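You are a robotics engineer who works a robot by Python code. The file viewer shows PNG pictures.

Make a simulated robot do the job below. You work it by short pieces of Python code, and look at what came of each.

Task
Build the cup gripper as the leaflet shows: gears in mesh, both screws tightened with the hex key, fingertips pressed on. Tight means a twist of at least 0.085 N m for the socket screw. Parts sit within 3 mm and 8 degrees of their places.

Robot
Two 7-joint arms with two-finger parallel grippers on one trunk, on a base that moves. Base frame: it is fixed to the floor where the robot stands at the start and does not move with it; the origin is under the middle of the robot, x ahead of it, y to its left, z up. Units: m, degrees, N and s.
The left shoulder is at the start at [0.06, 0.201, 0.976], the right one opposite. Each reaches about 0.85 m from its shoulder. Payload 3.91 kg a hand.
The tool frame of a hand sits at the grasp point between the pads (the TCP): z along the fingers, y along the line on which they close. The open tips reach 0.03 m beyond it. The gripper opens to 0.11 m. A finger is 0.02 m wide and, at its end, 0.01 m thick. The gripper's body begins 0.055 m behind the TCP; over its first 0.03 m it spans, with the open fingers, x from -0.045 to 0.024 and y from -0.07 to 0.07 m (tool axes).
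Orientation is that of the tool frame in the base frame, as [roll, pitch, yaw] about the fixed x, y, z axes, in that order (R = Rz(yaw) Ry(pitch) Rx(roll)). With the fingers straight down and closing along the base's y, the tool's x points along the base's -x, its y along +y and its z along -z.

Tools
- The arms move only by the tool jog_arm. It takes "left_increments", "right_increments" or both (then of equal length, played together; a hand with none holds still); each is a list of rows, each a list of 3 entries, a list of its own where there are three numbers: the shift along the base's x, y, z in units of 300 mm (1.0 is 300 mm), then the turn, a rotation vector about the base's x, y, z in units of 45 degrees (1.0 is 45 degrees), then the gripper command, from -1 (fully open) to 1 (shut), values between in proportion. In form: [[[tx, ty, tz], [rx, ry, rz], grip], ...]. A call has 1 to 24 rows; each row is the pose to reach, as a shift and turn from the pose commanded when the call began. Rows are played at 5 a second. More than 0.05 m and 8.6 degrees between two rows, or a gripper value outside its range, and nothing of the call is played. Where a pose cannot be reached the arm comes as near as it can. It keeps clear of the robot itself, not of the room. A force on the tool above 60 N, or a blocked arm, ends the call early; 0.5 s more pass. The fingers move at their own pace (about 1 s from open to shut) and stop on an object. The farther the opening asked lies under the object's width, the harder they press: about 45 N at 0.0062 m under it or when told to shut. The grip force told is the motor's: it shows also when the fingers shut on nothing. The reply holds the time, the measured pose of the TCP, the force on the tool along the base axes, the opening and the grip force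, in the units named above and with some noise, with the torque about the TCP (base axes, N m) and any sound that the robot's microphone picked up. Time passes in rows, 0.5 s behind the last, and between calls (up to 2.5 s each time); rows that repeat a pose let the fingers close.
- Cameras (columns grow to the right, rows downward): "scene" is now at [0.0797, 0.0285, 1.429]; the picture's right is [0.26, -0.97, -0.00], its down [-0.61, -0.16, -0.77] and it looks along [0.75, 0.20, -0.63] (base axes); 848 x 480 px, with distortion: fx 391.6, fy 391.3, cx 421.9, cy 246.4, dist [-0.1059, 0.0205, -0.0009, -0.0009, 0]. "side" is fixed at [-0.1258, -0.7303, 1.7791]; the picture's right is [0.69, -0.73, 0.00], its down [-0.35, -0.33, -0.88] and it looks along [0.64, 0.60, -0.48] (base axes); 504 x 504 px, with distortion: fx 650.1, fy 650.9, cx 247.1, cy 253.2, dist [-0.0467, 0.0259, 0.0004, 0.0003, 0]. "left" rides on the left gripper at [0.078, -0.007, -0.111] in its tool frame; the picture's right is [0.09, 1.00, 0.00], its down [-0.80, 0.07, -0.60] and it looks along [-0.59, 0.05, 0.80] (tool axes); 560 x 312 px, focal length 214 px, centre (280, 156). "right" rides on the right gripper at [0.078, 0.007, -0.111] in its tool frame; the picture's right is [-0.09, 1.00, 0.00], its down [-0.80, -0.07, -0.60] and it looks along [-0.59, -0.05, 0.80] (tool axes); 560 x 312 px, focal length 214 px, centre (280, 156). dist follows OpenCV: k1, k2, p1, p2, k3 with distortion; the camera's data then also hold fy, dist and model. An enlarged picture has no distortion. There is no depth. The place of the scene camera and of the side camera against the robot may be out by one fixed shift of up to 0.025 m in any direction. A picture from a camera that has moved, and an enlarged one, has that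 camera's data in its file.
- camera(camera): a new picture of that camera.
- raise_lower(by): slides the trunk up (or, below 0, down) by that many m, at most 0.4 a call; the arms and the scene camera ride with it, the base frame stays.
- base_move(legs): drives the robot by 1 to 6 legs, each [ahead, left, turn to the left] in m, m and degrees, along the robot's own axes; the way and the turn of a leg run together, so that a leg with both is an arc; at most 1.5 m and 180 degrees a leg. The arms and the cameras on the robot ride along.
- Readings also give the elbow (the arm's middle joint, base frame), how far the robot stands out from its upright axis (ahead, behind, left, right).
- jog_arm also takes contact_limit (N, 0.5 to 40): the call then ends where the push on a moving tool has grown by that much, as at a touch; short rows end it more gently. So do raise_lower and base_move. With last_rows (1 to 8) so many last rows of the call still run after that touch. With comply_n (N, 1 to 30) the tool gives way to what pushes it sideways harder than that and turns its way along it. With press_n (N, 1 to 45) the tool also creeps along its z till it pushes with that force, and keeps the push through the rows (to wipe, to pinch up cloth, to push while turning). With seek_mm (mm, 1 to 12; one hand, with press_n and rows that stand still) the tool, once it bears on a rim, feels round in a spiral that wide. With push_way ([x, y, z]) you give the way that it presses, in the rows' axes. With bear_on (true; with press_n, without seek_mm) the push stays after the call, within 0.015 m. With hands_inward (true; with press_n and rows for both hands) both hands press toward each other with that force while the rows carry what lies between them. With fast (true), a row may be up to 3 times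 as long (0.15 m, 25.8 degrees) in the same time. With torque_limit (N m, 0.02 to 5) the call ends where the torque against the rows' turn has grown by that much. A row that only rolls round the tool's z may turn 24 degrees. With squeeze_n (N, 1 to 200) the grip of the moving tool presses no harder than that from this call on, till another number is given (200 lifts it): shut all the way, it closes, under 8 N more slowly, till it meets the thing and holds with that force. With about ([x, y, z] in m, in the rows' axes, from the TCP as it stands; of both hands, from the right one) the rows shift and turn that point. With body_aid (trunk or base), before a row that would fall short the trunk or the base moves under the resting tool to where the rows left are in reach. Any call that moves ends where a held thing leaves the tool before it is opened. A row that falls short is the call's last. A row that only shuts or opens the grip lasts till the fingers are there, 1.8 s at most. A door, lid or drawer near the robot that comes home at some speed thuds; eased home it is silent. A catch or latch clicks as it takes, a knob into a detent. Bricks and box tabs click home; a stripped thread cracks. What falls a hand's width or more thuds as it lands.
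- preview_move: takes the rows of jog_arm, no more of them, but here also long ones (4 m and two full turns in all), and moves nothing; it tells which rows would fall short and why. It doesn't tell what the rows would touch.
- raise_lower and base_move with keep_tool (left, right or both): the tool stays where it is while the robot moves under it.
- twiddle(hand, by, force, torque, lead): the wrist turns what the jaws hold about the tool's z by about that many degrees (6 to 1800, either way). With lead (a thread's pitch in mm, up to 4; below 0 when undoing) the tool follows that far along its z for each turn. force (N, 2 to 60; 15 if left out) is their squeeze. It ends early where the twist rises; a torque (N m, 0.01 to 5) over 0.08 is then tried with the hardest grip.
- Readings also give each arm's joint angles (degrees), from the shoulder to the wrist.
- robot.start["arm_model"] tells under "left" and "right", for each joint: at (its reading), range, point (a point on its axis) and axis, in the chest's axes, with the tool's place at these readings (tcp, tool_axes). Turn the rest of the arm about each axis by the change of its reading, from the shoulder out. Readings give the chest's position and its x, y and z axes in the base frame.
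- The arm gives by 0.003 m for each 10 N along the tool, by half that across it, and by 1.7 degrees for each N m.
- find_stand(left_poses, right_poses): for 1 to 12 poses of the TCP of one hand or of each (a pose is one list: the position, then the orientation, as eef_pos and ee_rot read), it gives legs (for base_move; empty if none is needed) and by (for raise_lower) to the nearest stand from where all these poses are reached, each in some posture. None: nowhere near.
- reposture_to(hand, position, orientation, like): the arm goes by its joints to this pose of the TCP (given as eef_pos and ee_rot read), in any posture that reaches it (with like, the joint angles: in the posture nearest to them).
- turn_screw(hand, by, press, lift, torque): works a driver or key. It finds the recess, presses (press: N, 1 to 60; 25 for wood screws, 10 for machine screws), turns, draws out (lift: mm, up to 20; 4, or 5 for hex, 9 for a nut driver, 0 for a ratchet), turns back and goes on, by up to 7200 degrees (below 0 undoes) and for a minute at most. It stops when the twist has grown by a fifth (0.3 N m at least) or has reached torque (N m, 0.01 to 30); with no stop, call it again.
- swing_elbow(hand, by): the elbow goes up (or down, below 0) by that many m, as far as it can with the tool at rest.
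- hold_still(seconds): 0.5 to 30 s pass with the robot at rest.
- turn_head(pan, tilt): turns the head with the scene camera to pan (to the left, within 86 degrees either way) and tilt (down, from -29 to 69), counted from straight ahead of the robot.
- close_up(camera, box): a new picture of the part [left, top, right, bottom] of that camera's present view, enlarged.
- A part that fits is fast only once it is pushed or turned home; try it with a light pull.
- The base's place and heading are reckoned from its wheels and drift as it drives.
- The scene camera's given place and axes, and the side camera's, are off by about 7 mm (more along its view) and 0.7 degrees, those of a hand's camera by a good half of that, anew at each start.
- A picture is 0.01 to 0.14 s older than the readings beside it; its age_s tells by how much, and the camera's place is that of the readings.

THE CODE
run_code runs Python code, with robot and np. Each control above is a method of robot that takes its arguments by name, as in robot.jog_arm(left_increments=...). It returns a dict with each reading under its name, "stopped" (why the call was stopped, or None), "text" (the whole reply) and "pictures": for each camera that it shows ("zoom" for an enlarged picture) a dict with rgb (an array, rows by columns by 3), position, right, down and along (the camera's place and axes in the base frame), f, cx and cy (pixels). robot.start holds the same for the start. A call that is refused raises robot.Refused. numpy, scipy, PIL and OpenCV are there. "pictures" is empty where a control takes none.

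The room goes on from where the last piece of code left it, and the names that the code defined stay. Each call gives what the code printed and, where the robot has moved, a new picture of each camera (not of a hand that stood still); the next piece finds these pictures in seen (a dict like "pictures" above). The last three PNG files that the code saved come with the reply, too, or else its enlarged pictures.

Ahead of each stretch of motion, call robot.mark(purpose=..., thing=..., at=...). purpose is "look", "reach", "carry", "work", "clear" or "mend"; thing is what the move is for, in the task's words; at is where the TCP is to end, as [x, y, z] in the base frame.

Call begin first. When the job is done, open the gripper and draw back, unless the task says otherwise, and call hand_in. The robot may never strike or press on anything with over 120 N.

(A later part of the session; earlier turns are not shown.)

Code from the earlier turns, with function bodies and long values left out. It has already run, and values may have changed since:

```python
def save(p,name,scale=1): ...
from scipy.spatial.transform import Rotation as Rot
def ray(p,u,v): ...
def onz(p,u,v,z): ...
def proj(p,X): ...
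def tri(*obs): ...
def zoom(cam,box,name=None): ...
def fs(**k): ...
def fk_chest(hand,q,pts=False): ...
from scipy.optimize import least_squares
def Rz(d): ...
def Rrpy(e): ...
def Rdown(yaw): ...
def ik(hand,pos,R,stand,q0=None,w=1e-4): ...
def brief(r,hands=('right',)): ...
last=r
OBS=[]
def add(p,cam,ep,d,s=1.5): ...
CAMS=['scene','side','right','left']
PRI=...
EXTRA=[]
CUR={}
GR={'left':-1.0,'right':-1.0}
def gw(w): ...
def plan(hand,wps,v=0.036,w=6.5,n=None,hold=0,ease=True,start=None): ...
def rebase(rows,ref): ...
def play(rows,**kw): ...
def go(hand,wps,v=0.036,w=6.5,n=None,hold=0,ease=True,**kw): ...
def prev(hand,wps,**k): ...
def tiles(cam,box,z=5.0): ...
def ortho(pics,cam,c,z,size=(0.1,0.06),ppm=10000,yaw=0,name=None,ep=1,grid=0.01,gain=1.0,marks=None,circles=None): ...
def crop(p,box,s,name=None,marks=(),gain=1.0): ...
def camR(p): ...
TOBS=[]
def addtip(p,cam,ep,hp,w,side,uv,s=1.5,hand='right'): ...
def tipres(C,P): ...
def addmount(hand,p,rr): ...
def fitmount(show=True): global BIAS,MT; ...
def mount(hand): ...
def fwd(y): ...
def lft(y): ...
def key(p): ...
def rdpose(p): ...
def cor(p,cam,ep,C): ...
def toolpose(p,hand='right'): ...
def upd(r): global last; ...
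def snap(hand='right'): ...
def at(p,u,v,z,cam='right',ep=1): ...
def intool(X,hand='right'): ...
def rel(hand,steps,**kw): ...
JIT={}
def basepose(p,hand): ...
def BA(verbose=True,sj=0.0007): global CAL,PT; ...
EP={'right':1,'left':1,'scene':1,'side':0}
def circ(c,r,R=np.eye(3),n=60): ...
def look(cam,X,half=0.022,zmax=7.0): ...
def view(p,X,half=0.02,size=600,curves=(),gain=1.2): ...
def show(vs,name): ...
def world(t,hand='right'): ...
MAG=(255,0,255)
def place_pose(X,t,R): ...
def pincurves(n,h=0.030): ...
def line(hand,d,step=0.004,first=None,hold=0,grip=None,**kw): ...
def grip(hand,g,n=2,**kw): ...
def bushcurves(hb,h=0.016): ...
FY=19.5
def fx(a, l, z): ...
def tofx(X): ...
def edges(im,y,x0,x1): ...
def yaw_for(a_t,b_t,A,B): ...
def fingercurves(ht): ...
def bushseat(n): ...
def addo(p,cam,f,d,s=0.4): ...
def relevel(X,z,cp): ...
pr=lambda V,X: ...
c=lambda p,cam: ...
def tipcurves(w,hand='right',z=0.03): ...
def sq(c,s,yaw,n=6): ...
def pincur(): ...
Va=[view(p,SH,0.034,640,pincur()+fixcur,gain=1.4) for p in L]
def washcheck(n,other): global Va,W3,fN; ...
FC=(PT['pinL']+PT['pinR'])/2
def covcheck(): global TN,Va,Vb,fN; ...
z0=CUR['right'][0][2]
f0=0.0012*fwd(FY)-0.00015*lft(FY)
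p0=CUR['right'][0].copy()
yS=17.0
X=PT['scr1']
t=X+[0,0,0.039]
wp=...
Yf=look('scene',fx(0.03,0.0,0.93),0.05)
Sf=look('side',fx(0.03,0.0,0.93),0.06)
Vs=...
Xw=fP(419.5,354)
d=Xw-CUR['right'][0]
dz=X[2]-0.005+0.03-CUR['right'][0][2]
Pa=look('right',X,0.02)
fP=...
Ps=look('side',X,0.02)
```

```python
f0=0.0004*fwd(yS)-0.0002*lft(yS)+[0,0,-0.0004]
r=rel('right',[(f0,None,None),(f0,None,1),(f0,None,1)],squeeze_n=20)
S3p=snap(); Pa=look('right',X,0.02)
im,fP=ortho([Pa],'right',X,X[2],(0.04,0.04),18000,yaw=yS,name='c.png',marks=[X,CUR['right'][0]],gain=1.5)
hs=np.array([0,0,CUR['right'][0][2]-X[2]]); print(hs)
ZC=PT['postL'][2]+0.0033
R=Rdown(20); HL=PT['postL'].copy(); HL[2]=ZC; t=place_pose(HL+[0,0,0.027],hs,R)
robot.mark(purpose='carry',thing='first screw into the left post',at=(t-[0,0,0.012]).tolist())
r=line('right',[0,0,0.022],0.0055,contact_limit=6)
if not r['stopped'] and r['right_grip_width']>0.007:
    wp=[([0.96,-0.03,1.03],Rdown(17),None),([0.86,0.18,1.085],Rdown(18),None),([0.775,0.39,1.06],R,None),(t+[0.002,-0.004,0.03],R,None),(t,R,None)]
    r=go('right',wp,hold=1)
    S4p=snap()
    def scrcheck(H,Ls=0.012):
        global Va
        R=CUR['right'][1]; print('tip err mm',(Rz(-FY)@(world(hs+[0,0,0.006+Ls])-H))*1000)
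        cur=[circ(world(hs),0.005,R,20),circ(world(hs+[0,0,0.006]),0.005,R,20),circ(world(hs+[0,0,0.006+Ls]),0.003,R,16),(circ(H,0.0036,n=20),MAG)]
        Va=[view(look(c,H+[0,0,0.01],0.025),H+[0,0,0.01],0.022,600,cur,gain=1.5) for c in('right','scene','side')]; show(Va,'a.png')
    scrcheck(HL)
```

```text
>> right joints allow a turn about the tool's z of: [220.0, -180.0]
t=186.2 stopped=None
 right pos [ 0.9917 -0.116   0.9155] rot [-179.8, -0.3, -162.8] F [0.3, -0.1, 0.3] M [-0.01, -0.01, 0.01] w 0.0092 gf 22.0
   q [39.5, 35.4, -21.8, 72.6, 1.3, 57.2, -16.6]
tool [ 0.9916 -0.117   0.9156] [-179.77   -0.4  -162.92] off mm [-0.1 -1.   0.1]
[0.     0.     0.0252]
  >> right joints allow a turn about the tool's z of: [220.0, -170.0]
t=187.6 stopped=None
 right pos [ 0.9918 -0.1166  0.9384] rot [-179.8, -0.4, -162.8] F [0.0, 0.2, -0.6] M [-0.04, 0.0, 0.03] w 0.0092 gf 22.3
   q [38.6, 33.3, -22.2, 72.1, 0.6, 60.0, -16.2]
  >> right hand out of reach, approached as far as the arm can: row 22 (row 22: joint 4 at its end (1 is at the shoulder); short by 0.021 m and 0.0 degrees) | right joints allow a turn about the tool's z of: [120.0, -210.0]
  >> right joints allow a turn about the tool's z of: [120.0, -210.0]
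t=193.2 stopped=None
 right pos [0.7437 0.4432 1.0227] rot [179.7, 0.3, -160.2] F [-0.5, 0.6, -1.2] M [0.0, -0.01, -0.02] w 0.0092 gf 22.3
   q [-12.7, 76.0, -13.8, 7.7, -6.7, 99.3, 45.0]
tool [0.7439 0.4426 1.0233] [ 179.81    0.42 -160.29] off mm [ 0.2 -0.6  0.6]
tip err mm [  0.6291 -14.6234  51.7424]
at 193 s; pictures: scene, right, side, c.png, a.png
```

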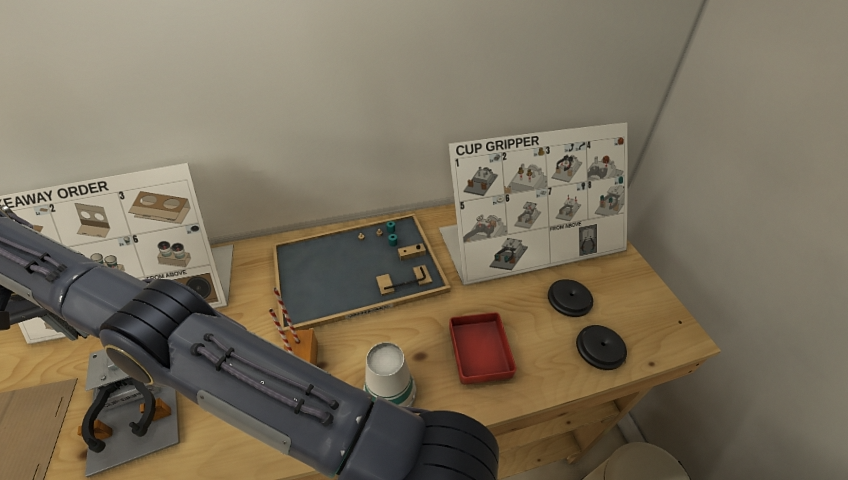

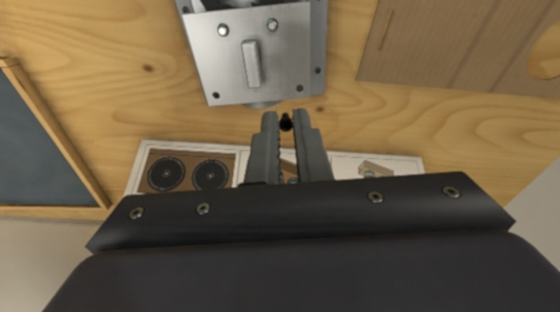

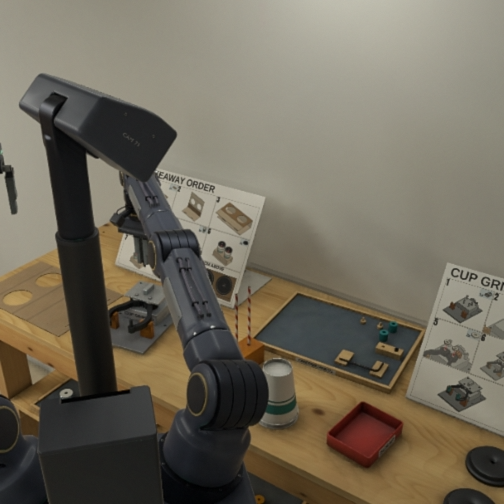

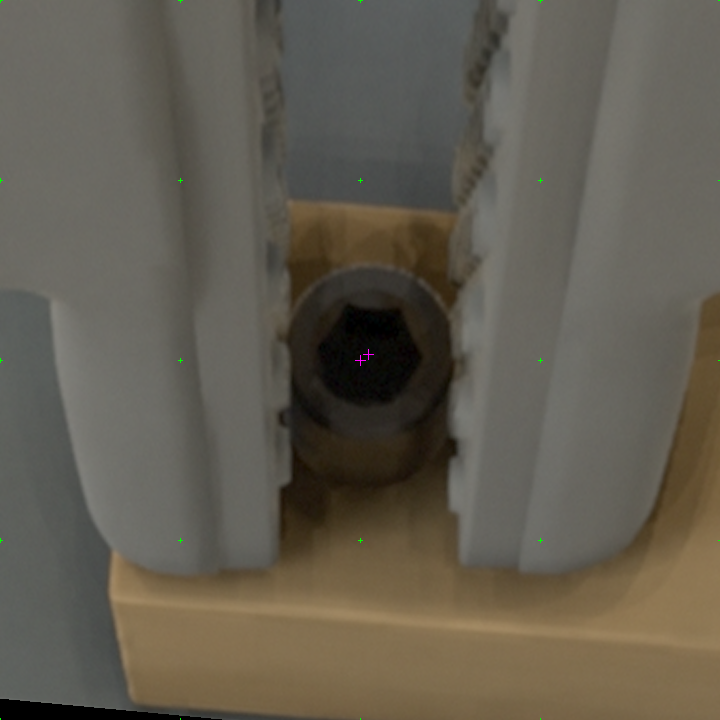

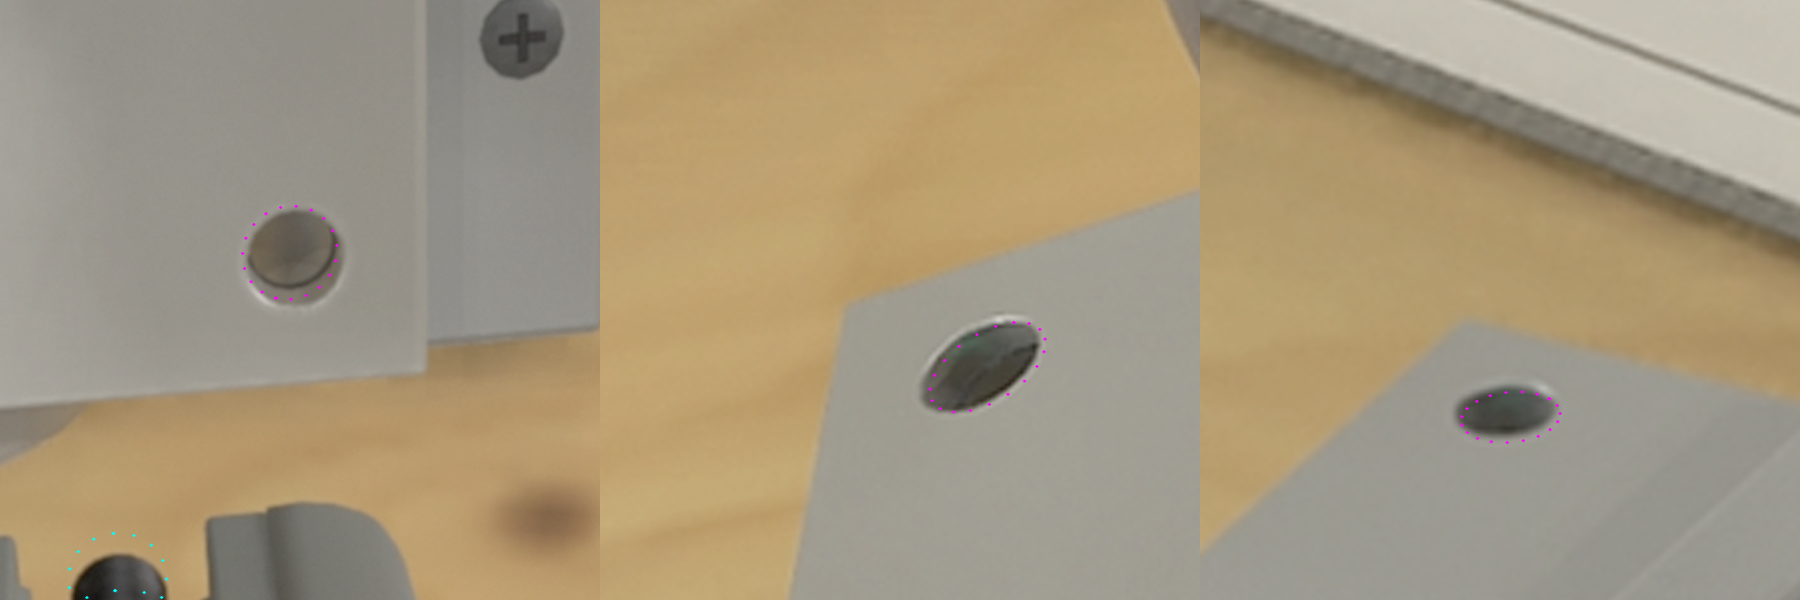

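```python
q=np.array(last['right_joint angles']); q[3]=40
for h in (56.8,70,75,80):
    st=(0.2682,-0.0676,h,1.0754); print(h)
    for n,p,y in [('Lscrew',[0.738,0.456,0.96],20),('Lkey',[0.738,0.456,1.06],20),('Rkey',[0.765,0.381,1.06],20),('teal1',[1.079,-0.088,0.95],13),('key',[0.905,-0.115,0.9],103)]:
        qq,e,P=ik('right',p,Rdown(y),st,[10,45,-10,55,-10,70,0]); print('  ',n,np.round(qq),round(e,4),'elbow',P[3].round(2),'d',np.linalg.norm(P[5]-P[1]).round(3))
X=world(hs+[0,0,0.008]); R=CUR['right'][1]
cur=[circ(world(hs),0.005,R,20),circ(world(hs+[0,0,0.006]),0.005,R,20),circ(world(hs+[0,0,0.016]),0.003,R,16)]
show([view(look(c,X,0.02),X,0.016,600,cur,gain=1.6) for c in('right','scene','side')],'a.png')
```

```text
56.8
   Lscrew [-11.  85. -10.   2. -10.  97.  45.] 0.0001 elbow [0.61 0.17 1.13] d 0.65
   Lkey [-13.  77.  19.   2. -39. 104.  46.] 0.0177 elbow [0.61 0.16 1.18] d 0.65
   Rkey [-13.  58. -14.  35.  -8.  90.  43.] 0.0 elbow [0.62 0.1  1.27] d 0.619
   teal1 [ 45.  50. -13.  37.  -3.  78.  -8.] 0.0 elbow [ 0.77 -0.11  1.22] d 0.617
   key [ 51.  25.  -2.  96. -16.  45. -89.] 0.0 elbow [ 0.69 -0.17  1.33] d 0.437
70
   Lscrew [ -3.  60. -17.  43.  -6.  76.  46.] 0.0 elbow [0.62 0.18 1.24] d 0.604
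   Lkey [ -5.  57. -15.  31.  -7.  92.  46.] 0.0 elbow [0.61 0.17 1.26] d 0.627
   Rkey [ -4.  43. -18.  55.  -8.  81.  42.] 0.0 elbow [0.62 0.11 1.32] d 0.577
   teal1 [ 63.  44. -14.  42.   4.  76. -15.] 0.0 elbow [ 0.78 -0.08  1.23] d 0.607
   key [  68.   21.   -6.   97.   -5.   43. -104.] 0.0 elbow [ 0.69 -0.11  1.33] d 0.43
75
   Lscrew [  0.  55. -19.  51.  -5.  72.  46.] 0.0 elbow [0.62 0.19 1.26] d 0.588
   Lkey [ -1.  51. -17.  40.  -7.  87.  46.] 0.0 elbow [0.61 0.17 1.28] d 0.611
   Rkey [ -0.  38. -19.  60.  -8.  78.  41.] 0.0 elbow [0.62 0.11 1.33] d 0.562
   teal1 [ 70.  43. -14.  42.   6.  76. -18.] 0.0 elbow [ 0.78 -0.06  1.23] d 0.607
   key [  75.   21.   -8.   97.   -0.   43. -110.] 0.0 elbow [ 0.69 -0.09  1.33] d 0.431
80
   Lscrew [  4.  50. -20.  57.  -4.  69.  44.] 0.0 elbow [0.61 0.19 1.27] d 0.572
   Lkey [  2.  45. -19.  47.  -6.  84.  45.] 0.0 elbow [0.61 0.17 1.3 ] d 0.596
   Rkey [  4.  33. -21.  65.  -8.  76.  40.] 0.0 elbow [0.62 0.12 1.34] d 0.548
   teal1 [ 78.  43. -14.  41.   9.  76. -20.] 0.0 elbow [ 0.78 -0.05  1.23] d 0.609
   key [  82.   21.   -9.   96.    4.   43. -116.] 0.0 elbow [ 0.7  -0.07  1.33] d 0.435
at 193 s; pictures: a.png
```

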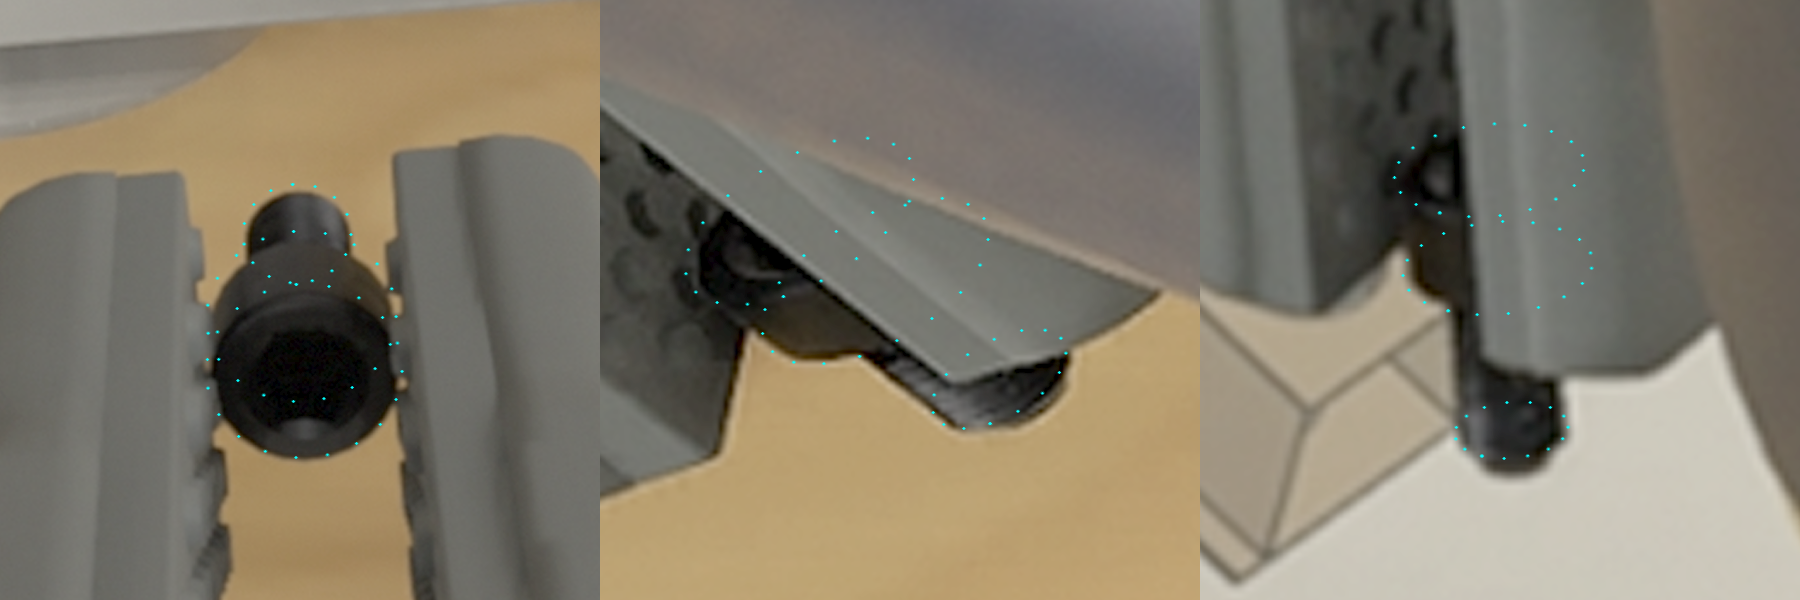

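```python
robot.mark(purpose='carry',thing='first screw into the left post',at=(t-[0,0,0.012]).tolist())
r=upd(robot.base_move(legs=[[0,0,19]],keep_tool='right')); print(r['text'])
```

```text
t: 196.6
left_eef_pos: [0.184, 0.3696, 1.3176]
left_ee_rot: [-180.0, -0.1, -104.1]
left_wrist_force: [0.9, 0.1, -0.5]
left_moment: [-0.02, -0.01, 0.0]
left_grip_width: 0.1101
left_gripper_force: 0.0
left_joint angles: [-24.4, 13.6, 2.1, 59.9, -20.2, 114.3, 19.3]
left_elbow: [0.0267, 0.1311, 1.3942]
right_eef_pos: [0.7457, 0.4415, 1.0234]
right_ee_rot: [179.8, 0.3, -160.0]
right_wrist_force: [0.3, 0.4, 0.1]
right_moment: [-0.01, 0.0, 0.01]
right_grip_width: 0.0092
right_gripper_force: 21.6
right_joint angles: [-0.3, 47.1, -18.3, 51.8, -6.5, 77.9, 44.9]
right_elbow: [0.6165, 0.1594, 1.2913]
trunk travel left (down, up): [-0.519, 0.071]
robot x, y, heading: [0.2696, -0.0724, 75.9]
stands out: [0.671, 0.287, 0.357, 0.388]
chest position: [0.2691, -0.0666, 1.0761]
chest axes: [[0.246, 0.9693, -0.0021], [-0.9693, 0.246, 0.0003], [0.0008, 0.002, 1.0]]
head pan, tilt: [-61.9, 45.1]
stops so far: 1
at 197 s; pictures: scene, left, side
```

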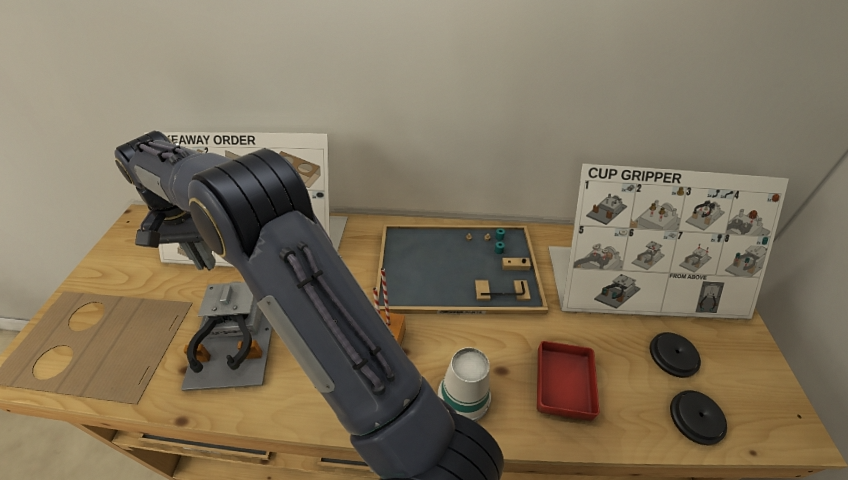

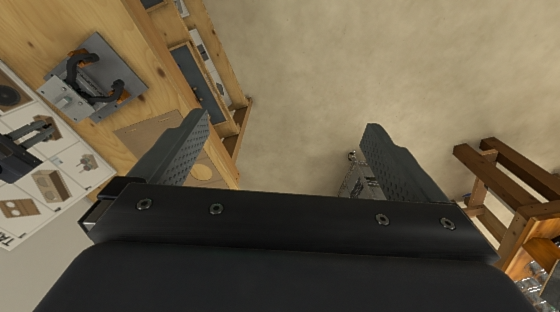

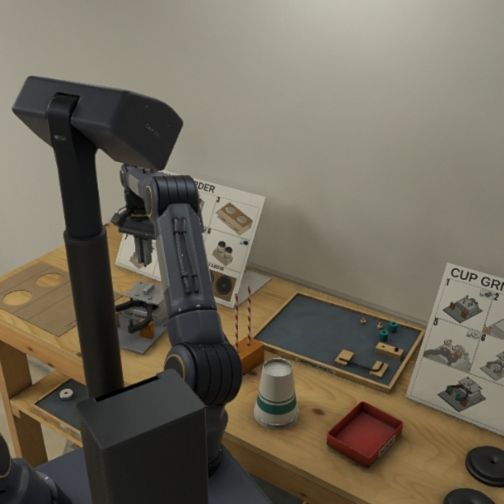

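```python
HEAD={0:0.0,1:56.7,2:75.9}
PRI['drift1']=[0.005,0.005,0.012]; CAL['drift1']=np.zeros(3)
def _cor0(p,cam,ep,C):
    R=camR(p); o=np.array(p['position'],float); c=C[cam]
    o=o+R@c[:3]; R=R@Rot.from_rotvec(c[3:6]).as_matrix()
    if cam=='scene': o=o+Rz(HEAD[ep])@C['shift']
    for e,k in((0,'drift'),(1,'drift1')):
        if ep<=e:
            D=Rz(np.degrees(C[k][2])); o=D@o+np.r_[C[k][:2],0]; R=D@R
    q=dict(p); q['position']=o; q['right'],q['down'],q['along']=R.T
    return q
EP.update(right=2,left=2,scene=2)
import inspect
_ortho=ortho
def ortho(pics,cam,*a,**k):
    k.setdefault('ep',EP[cam]); return _ortho(pics,cam,*a,**k)
def at(p,u,v,z,cam='right',ep=None): return onz(cor(p,cam,EP[cam] if ep is None else ep,CAL),u,v,z)
E2=snap()
E2a=zoom('right',[170,0,340,110]); E2h=zoom('scene',[178,275,290,365]); E2t=zoom('scene',[455,222,545,275])
def marked(p,cam,names,name,s=1.0):
    q=cor(p,cam,EP[cam],CAL); h,w=p['rgb'].shape[:2]
    m={n:proj(q,PT[n]) for n in names}; print({n:(v*s).round(1).tolist() for n,v in m.items()})
    return crop(p,(0,0,w,h),s,name,marks=list(m.values()),gain=1.3)
E2ac=marked(E2a,'right',['pinL','pinR','sFR','sBL'],'a.png',2)
E2hc=marked(E2h,'scene',['pinL','pinR','sFR','sBR','sFL'],'b.png',1.5)
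E2tc=marked(E2t,'scene',['teal1','teal2','scr2'],'c.png',1)
```

```text
tool [0.7449 0.4411 1.0232] [ 179.68    0.4  -160.08] off mm [-0.8 -0.4 -0.2]
{'pinL': [666.3, 141.4], 'pinR': [383.1, 169.1], 'sFR': [173.7, 52.6], 'sBL': [922.1, 395.7]}
{'pinL': [498.6, 256.4], 'pinR': [667.1, 242.7], 'sFR': [919.9, 415.8], 'sBR': [964.1, 197.7], 'sFL': [389.1, 463.2]}
{'teal1': [434.0, 79.6], 'teal2': [429.4, 200.6], 'scr2': [648.1, 340.1]}
at 197 s; pictures: a.png, b.png, c.png
```

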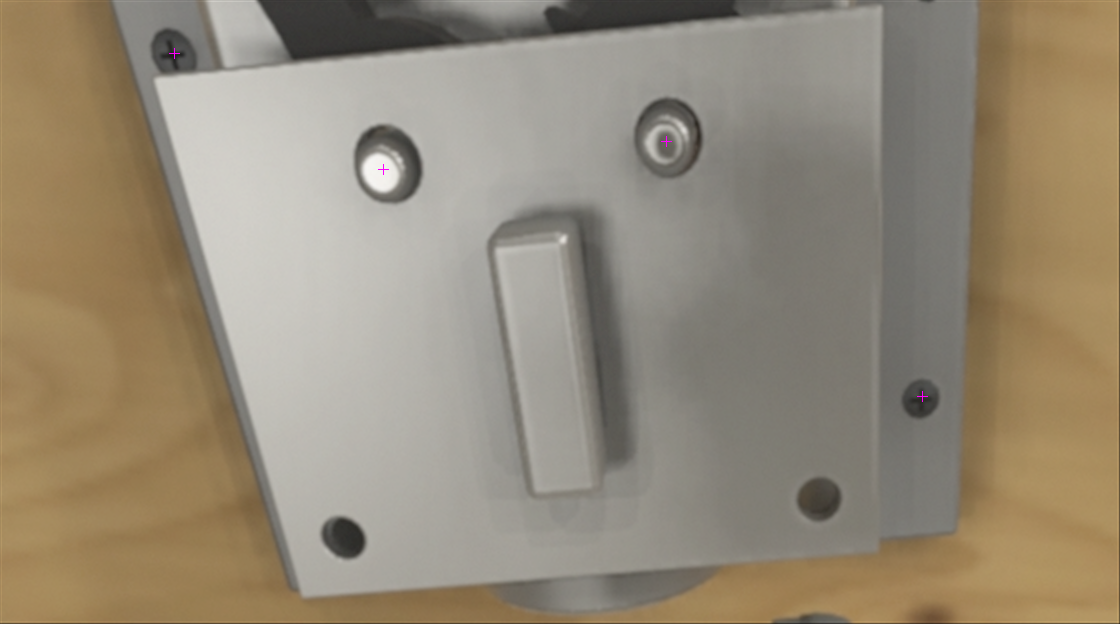

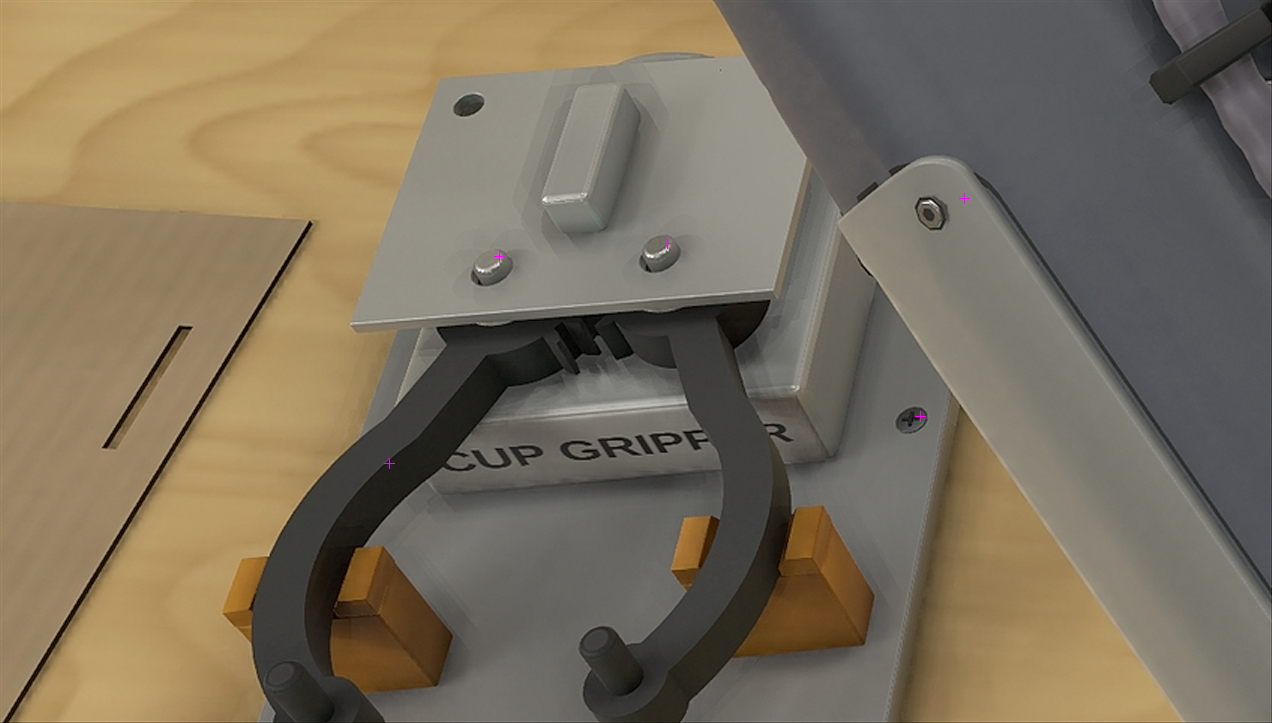

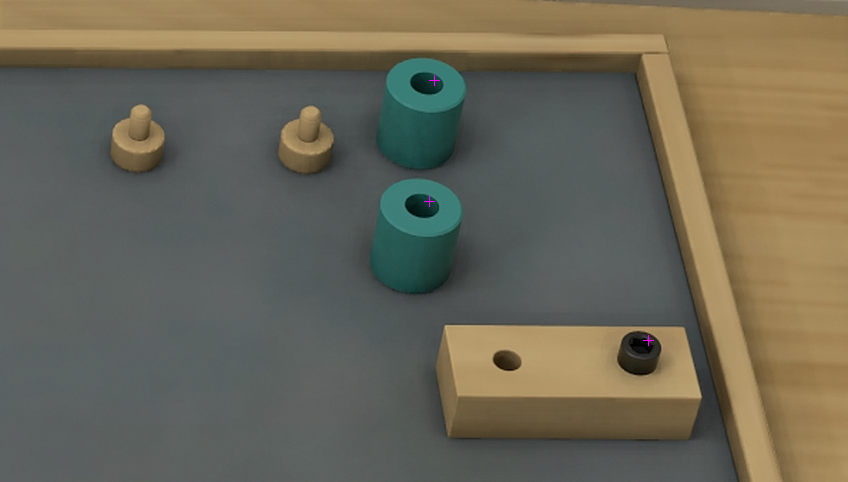

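```python
PRI['s2']=[0.003,0.003,0.002]; CAL['s2']=np.zeros(3)
def _cor0(p,cam,ep,C):
    R=camR(p); o=np.array(p['position'],float); c=C[cam]
    o=o+R@c[:3]; R=R@Rot.from_rotvec(c[3:6]).as_matrix()
    if cam=='scene': o=o+Rz(HEAD[ep])@C['shift']+(C['s2'] if ep==2 else 0)
    for e,k in((0,'drift'),(1,'drift1')):
        if ep<=e:
            D=Rz(np.degrees(C[k][2])); o=D@o+np.r_[C[k][:2],0]; R=D@R
    q=dict(p); q['position']=o; q['right'],q['down'],q['along']=R.T
    return q
def BA(verbose=(),sj=0.0007):
    global CAL,PT,FC
    cnt={}
    for o in OBS: cnt[o[3]]=cnt.get(o[3],0)+1
    names=sorted(n for n in cnt if cnt[n]>1)
    X0=[PT[n] if n in PT else tri(*[(cor(o[0],o[1],o[2],CAL),o[4],o[5]) for o in OBS if o[3]==n])[0] for n in names]
    idx={n:i for i,n in enumerate(names)}
    keys=list(PRI); sz=[len(PRI[k]) for k in keys]; sig=np.concatenate([PRI[k] for k in keys]); nc=len(sig)
    JIT.clear()
    O=[o for o in OBS if o[3] in idx]
    jk=sorted({key(o[0]) for o in O if o[1] in('right','left')}|{key(t[3]) for t in TOBS}); ji={k:i for i,k in enumerate(jk)}
    rows=[(o[0],o[1],o[2],o[4],o[5],o[6]) for o in O]+[(t[0],t[1],t[2],t[6][0],t[6][1],t[7]) for t in TOBS]
    bp=[basepose(r[0],r[1]) if r[1] in('right','left') else (np.array(r[0]['position'],float),camR(r[0])) for r in rows]
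    o0=np.array([b[0] for b in bp]); R0=np.array([b[1] for b in bp]); ci=np.array([CAMS.index(r[1]) for r in rows]); ep=np.array([r[2] for r in rows])
    jj=np.array([ji[key(r[0])] if r[1] in('right','left') else -1 for r in rows])
    xy=np.array([[(r[3]-r[0]['cx'])/r[0]['f'],(r[4]-r[0]['cy'])/r[0]['f']] for r in rows]); wt=np.array([r[0]['f']/r[5] for r in rows])[:,None]
    pi=np.array([idx[o[3]] for o in O]); tp=[toolpose(t[3],t[8]) for t in TOBS]; tpo=np.array([a[0] for a in tp]); tpR=np.array([a[1] for a in tp]); tj=np.array([ji[key(t[3])] for t in TOBS]); tw=np.array([t[4] for t in TOBS]); ts=np.array([t[5] for t in TOBS])
    t1=np.array([i<NT1 for i in range(len(TOBS))]); nj=len(jk)*3; HR=np.array([Rz(HEAD[e]) for e in range(3)])
    def unp(x):
        C={};i=0
        for k,s in zip(keys,sz): C[k]=x[i:i+s]; i+=s
        return C,x[nc:nc+nj].reshape(-1,3),x[nc+nj:].reshape(-1,3)
    def f(x):
        C,J,X=unp(x); cc=np.array([C[c] for c in CAMS]); J=np.vstack([J,np.zeros(3)])
        o=o0+J[jj]+np.einsum('nij,nj->ni',R0,cc[ci,:3]); R=R0@Rot.from_rotvec(cc[:,3:6]).as_matrix()[ci]
        o=o+(ci==0)[:,None]*((HR@C['shift'])[ep]+(ep==2)[:,None]*C['s2'])
        for e,k in((0,'drift'),(1,'drift1')):
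            D=Rz(np.degrees(C[k][2])); m=ep<=e; o[m]=o[m]@D.T+np.r_[C[k][:2],0]; R[m]=D@R[m]
        t=C['tip']; loc=np.c_[np.full(len(tw),0.01+t[0]),ts*(tw/2+0.0008+t[1]),np.full(len(tw),0.03+t[2])]
        Yt=tpo+J[tj]+np.einsum('nij,nj->ni',tpR,loc); Yt[t1]=Yt[t1]@D.T+np.r_[C['drift1'][:2],0]
        Z=np.einsum('nji,nj->ni',R,np.vstack([X[pi],Yt])-o)
        return np.concatenate([((Z[:,:2]/Z[:,2:]-xy)*wt).ravel(),x[:nc]/sig,x[nc:nc+nj]/sj,EXTRA[0](C,dict(zip(names,X)))])
    s=least_squares(f,np.r_[np.concatenate([CAL[k] for k in keys]),np.zeros(nj),np.ravel(X0)],x_scale=0.001,loss='soft_l1',f_scale=2)
    CAL,J,X=unp(s.x); PT=dict(zip(names,X)); JIT.update(dict(zip(jk,J))); FC=(PT['pinL']+PT['pinR'])/2
    Cs,_,Xs=unp(np.sqrt(np.diag(np.linalg.inv(s.jac.T@s.jac))))
    e=s.fun[:2*len(rows)].reshape(-1,2); print('rms',np.sqrt(np.mean(e**2)).round(2),'right',CAL['right'],'drift1',CAL['drift1'],'s2',CAL['s2'])
    for i,ee in enumerate(e):
        if np.linalg.norm(ee)>2.5: print('  big',rows[i][1:5],O[i][3] if i<len(O) else 'tip',ee.round(1))
    for n in verbose: print(n,PT[n],'+-',(Xs[idx[n]]*1000).round(1))
NT1=len(TOBS)
add(E2ac,'right',2,dict(pinL=(666,143),pinR=(381,172),sFR=(172,55),sBL=(921,399),cL=(819,498),cR=(343,537)),2)
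add(E2hc,'scene',2,dict(pinL=(489,259),pinR=(658,245),sFR=(911,419),cL=(469,104)),2)
add(E2tc,'scene',2,dict(teal1=(427,83),teal2=(422,205),scr2=(641,344)),2)
add(Vs[0],'scene',1,dict(cL=(121,395),cR=(740,191)),2); add(Vs[1],'side',0,dict(cL=(273.5,284),cR=(741,402)),2)
BA(['postL','postR','cL','cR','pinL','pinR']); CUR['right']=toolpose(E2)
d=PT['pinL']-PT['pinR']; print(np.degrees(np.arctan2(d[1],d[0]))-90)
ZC=(PT['cL'][2]+PT['cR'][2])/2; HL=(PT['postL']*0.7+PT['cL']*0.3); HL[2]=ZC; LS=0.0118
R=Rdown(20); t=place_pose(HL+[0,0,0.005+0.006+LS],hs,R)
r=go('right',[(t+[0.0005,-0.001,0.02],R,None),(t,R,None)],v=0.022,hold=1)
S4p=snap(); scrcheck(HL,LS-0.0015)
```

```text
rms 0.38 right [-0.0046  0.0028  0.008  -0.0003 -0.0025  0.0087] drift1 [-0.0001  0.0006 -0.0008] s2 [ 0.0014 -0.0019  0.0002]
postL [0.739  0.4564 0.9251] +- [0.9 1.  1.2]
postR [0.7656 0.3812 0.9251] +- [0.9 0.9 1.2]
cL [0.7387 0.4563 0.9292] +- [0.8 0.8 1.2]
cR [0.7646 0.3805 0.9293] +- [0.8 0.7 1. ]
pinL [0.6957 0.4199 0.9317] +- [0.8 0.7 1. ]
pinR [0.7088 0.3821 0.9317] +- [0.8 0.7 1. ]
19.165136059263602
  >> right joints allow a turn about the tool's z of: [140.0, -230.0]
t=198.6 stopped=None
 right pos [0.7397 0.4557 0.9777] rot [-179.9, 0.0, -160.0] F [-0.2, 0.7, 1.2] M [-0.03, 0.01, 0.0] w 0.0092 gf 22.1
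   q [0.7, 52.1, -17.9, 51.1, -5.9, 74.0, 45.7]
tool [0.74   0.4555 0.9777] [ 179.98   -0.08 -160.1 ] off mm [ 0.3 -0.2 -0. ]
tip err mm [ 0.6988 -1.1062  6.9255]
at 199 s; pictures: scene, right, side, a.png
```

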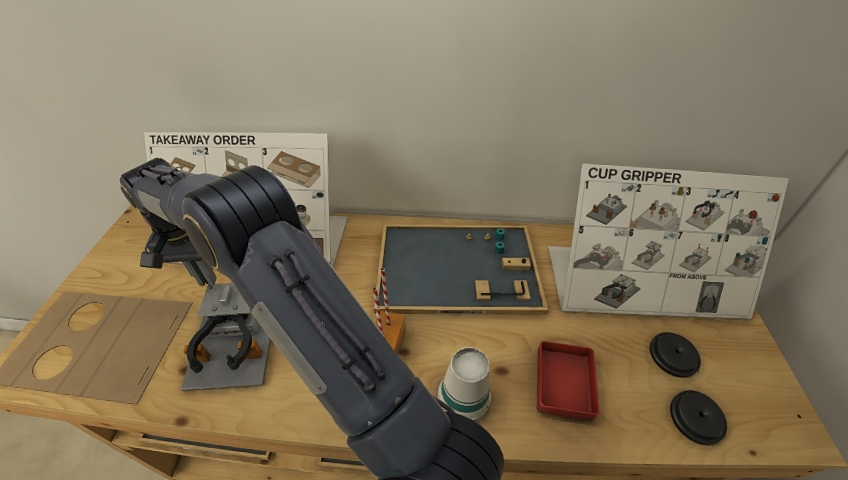

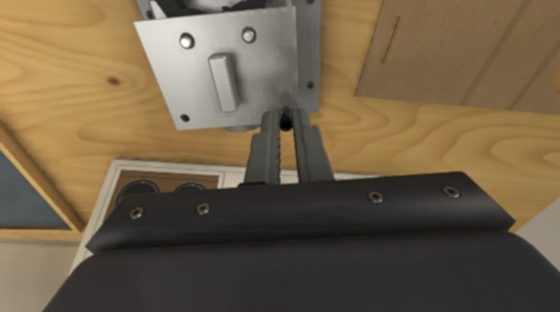

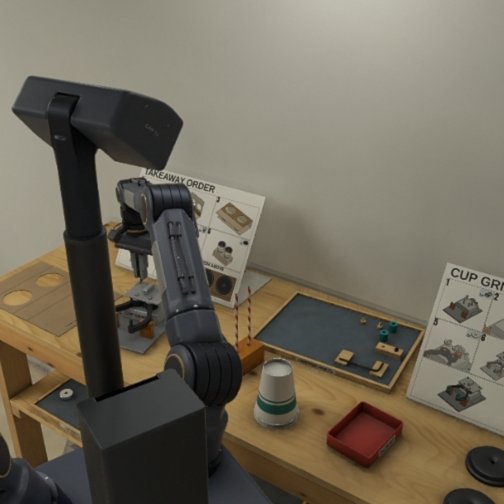

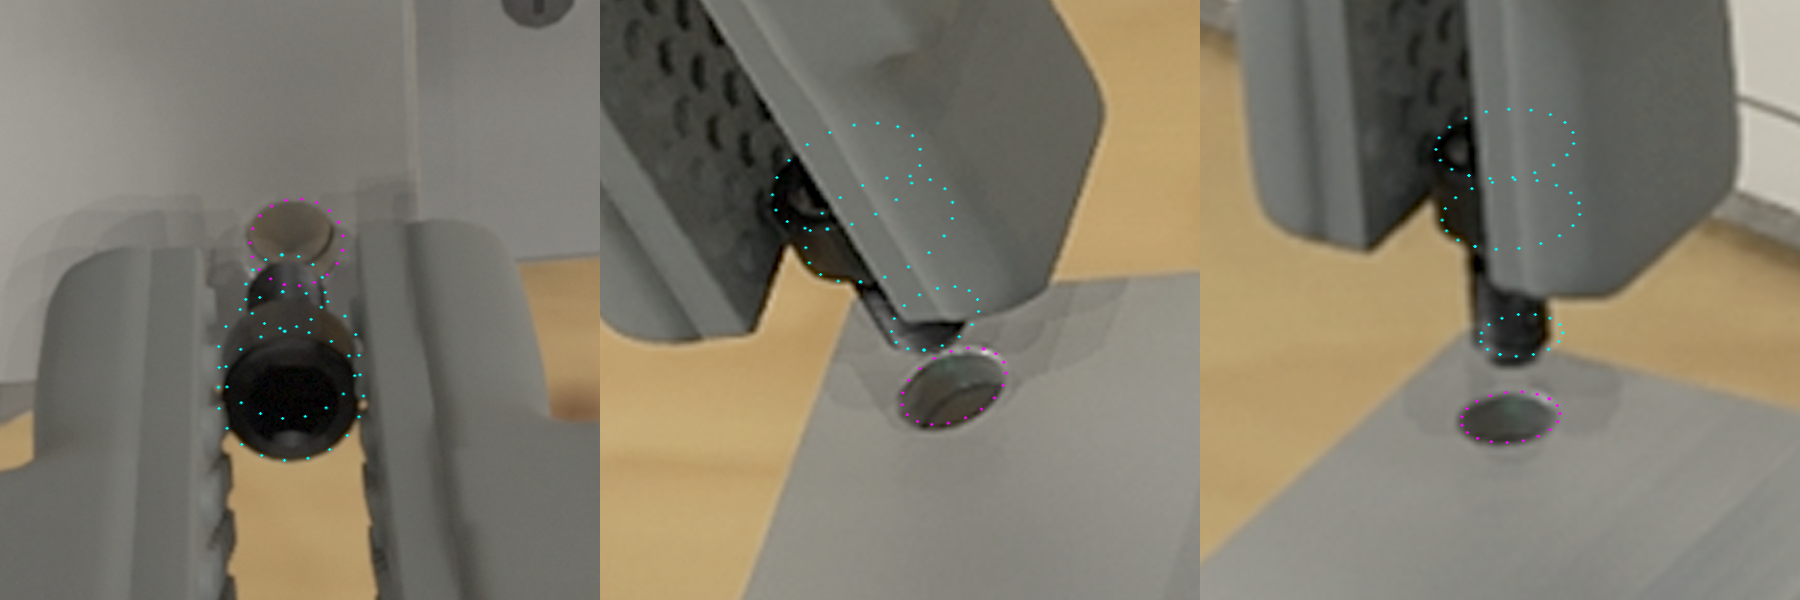

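```python
z0=CUR['right'][0][2]
r=line('right',[0,0,-0.016],0.002,first=-0.0008*fwd(FY)+0.0005*lft(FY),contact_limit=3)
print('went down mm',(z0-CUR['right'][0][2])*1000)
S5p=snap(); scrcheck(HL,LS)
```

```text
>> right joints allow a turn about the tool's z of: [140.0, -230.0] | stopped in row 8 (right hand): the force on the tool changed by as much as was asked; the commanded pose now lies on the row's line, as far along as the tool got
t=200.7 stopped=stopped in row 8 (right hand): the force on the tool changed by as much as was asked; the commanded pose now lies on the row's line, as far along as the tool got
 right pos [0.739  0.4578 0.9638] rot [180.0, 0.0, -160.0] F [0.5, 1.3, 0.3] M [0.02, 0.02, 0.0] w 0.0092 gf 21.8
   q [0.9, 52.8, -17.8, 52.2, -5.8, 72.2, 45.9]
went down mm 13.900000000000023
tool [0.7387 0.457  0.9643] [ 179.93    0.01 -159.97] off mm [-0.3 -0.8  0.5]
tip err mm [ 0.0936  0.782  -7.9628]
at 201 s; pictures: scene, right, side, a.png
```

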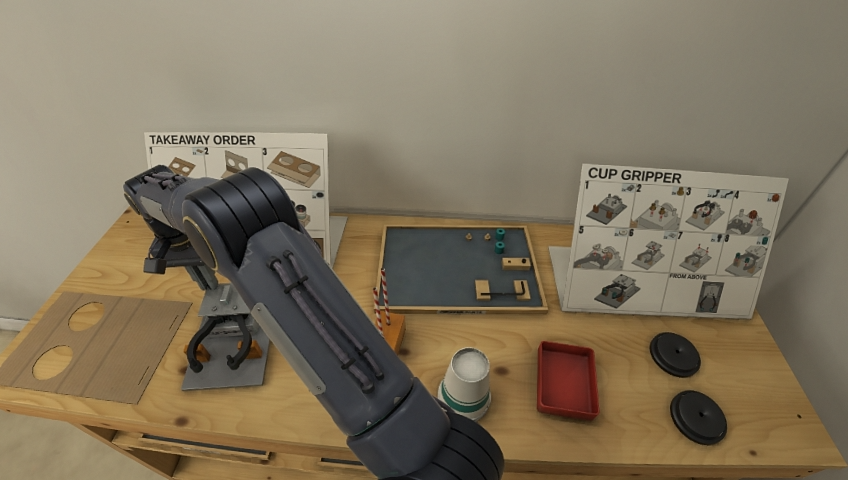

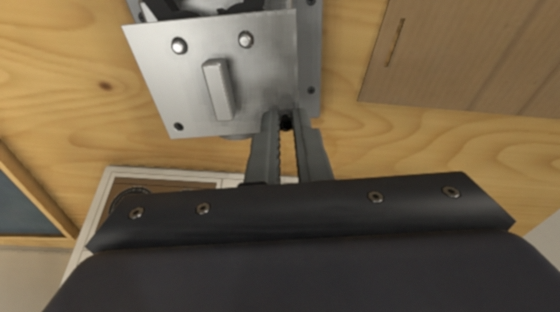

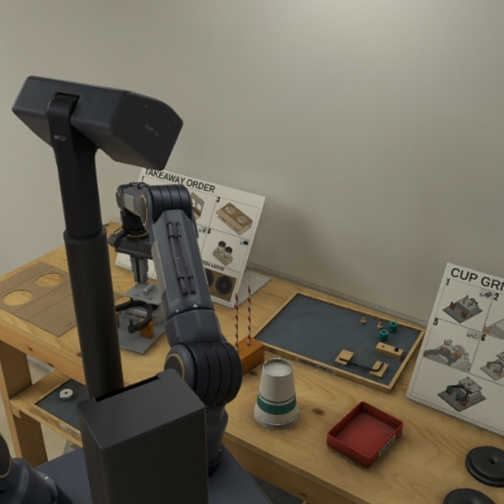

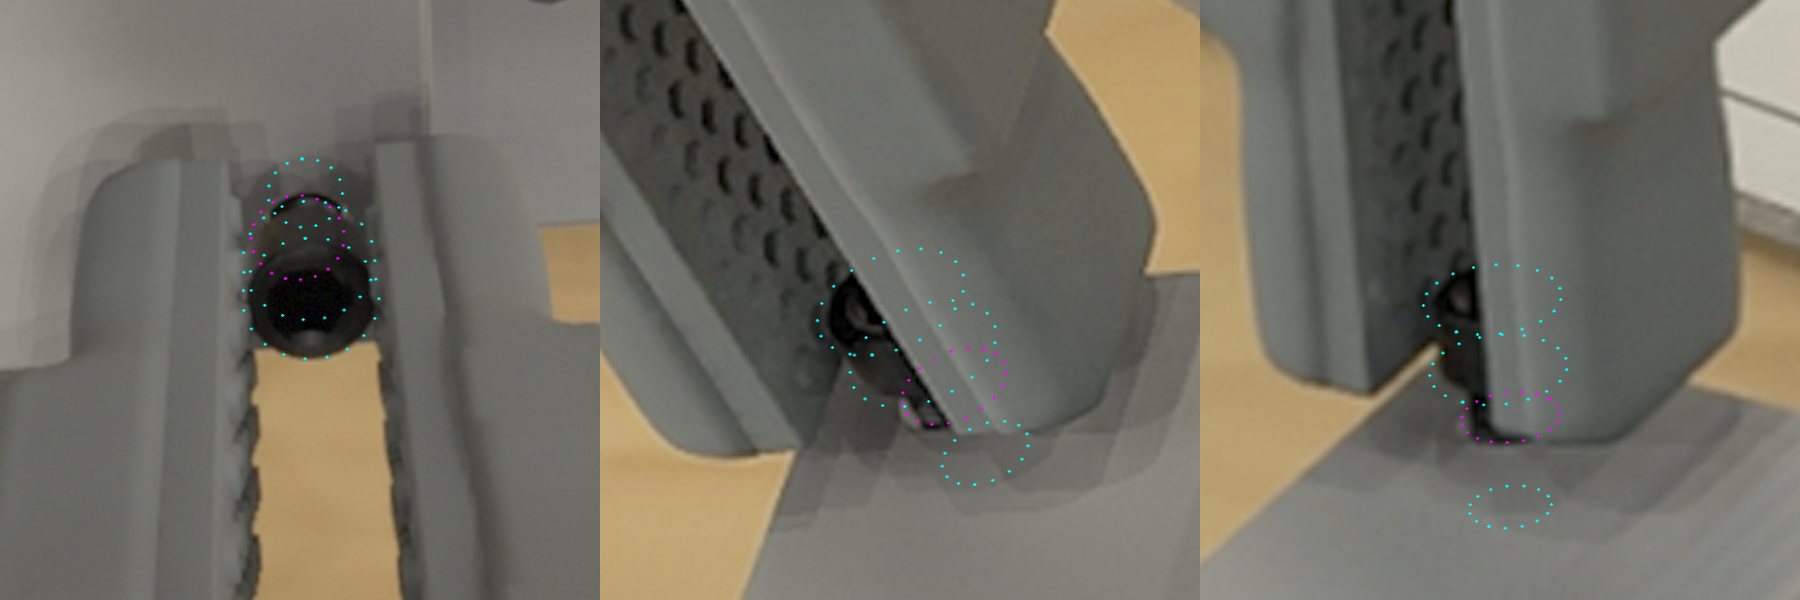

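```python
robot.mark(purpose='work',thing='start the first screw with the fingers',at=(CUR['right'][0]-[0,0,0.002]).tolist())
r=upd(robot.twiddle(hand='right',by=720,force=12,lead=1.0)); print(r['text'])
GR['right']=gw(r['right_grip_width'])
S6p=snap()
def headcheck(H,name='a.png',cams=('right','scene','side'),hh=None):
    global Va
    cur=[(circ(H+[0,0,z],0.0049,n=20),c) for z,c in(((0.006,MAG),(0.0,MAG)) if hh is None else ((hh+0.006,(0,255,255)),(hh,(0,255,255))))]
    Va=[view(look(c,H+[0,0,0.005],0.02),H+[0,0,0.005],0.016,600,cur,gain=1.7) for c in cams]; show(Va,name)
headcheck(HL)
```

```text
t: 245.0
left_eef_pos: [0.1841, 0.3696, 1.3176]
left_ee_rot: [-180.0, -0.1, -104.2]
left_wrist_force: [-0.6, 0.0, -0.1]
left_mean force: [-0.05, 0.08, -0.13]
left_moment: [0.0, 0.01, -0.02]
left_grip_width: 0.1101
left_gripper_force: 0.0
left_joint angles: [-24.4, 13.6, 2.1, 59.9, -20.2, 114.3, 19.3]
left_elbow: [0.0267, 0.1311, 1.3942]
right_eef_pos: [0.739, 0.4572, 0.9637]
right_ee_rot: [-179.4, 0.2, -160.9]
right_wrist_force: [-0.1, 0.1, 0.5]
right_mean force: [-0.51, -0.02, 0.04]
right_moment: [0.02, -0.06, -0.01]
right_grip_width: 0.0158
right_gripper_force: 0.0
right_joint angles: [0.4, 53.5, -19.2, 51.3, -5.1, 72.8, 46.4]
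right_elbow: [0.6146, 0.1838, 1.2633]
trunk travel left (down, up): [-0.519, 0.071]
robot x, y, heading: [0.2697, -0.0724, 75.8]
stands out: [0.687, 0.287, 0.358, 0.378]
chest position: [0.2691, -0.0665, 1.0761]
chest axes: [[0.2462, 0.9692, -0.0022], [-0.9692, 0.2462, 0.0002], [0.0007, 0.0021, 1.0]]
head pan, tilt: [-61.9, 45.1]
stops so far: 1
fingers rolled: 720.0
strokes: 6
tool [0.7391 0.4568 0.9638] [-179.3     0.19 -160.94] off mm [ 0.1 -0.4  0.1]
at 245 s; pictures: scene, right, side, a.png
```

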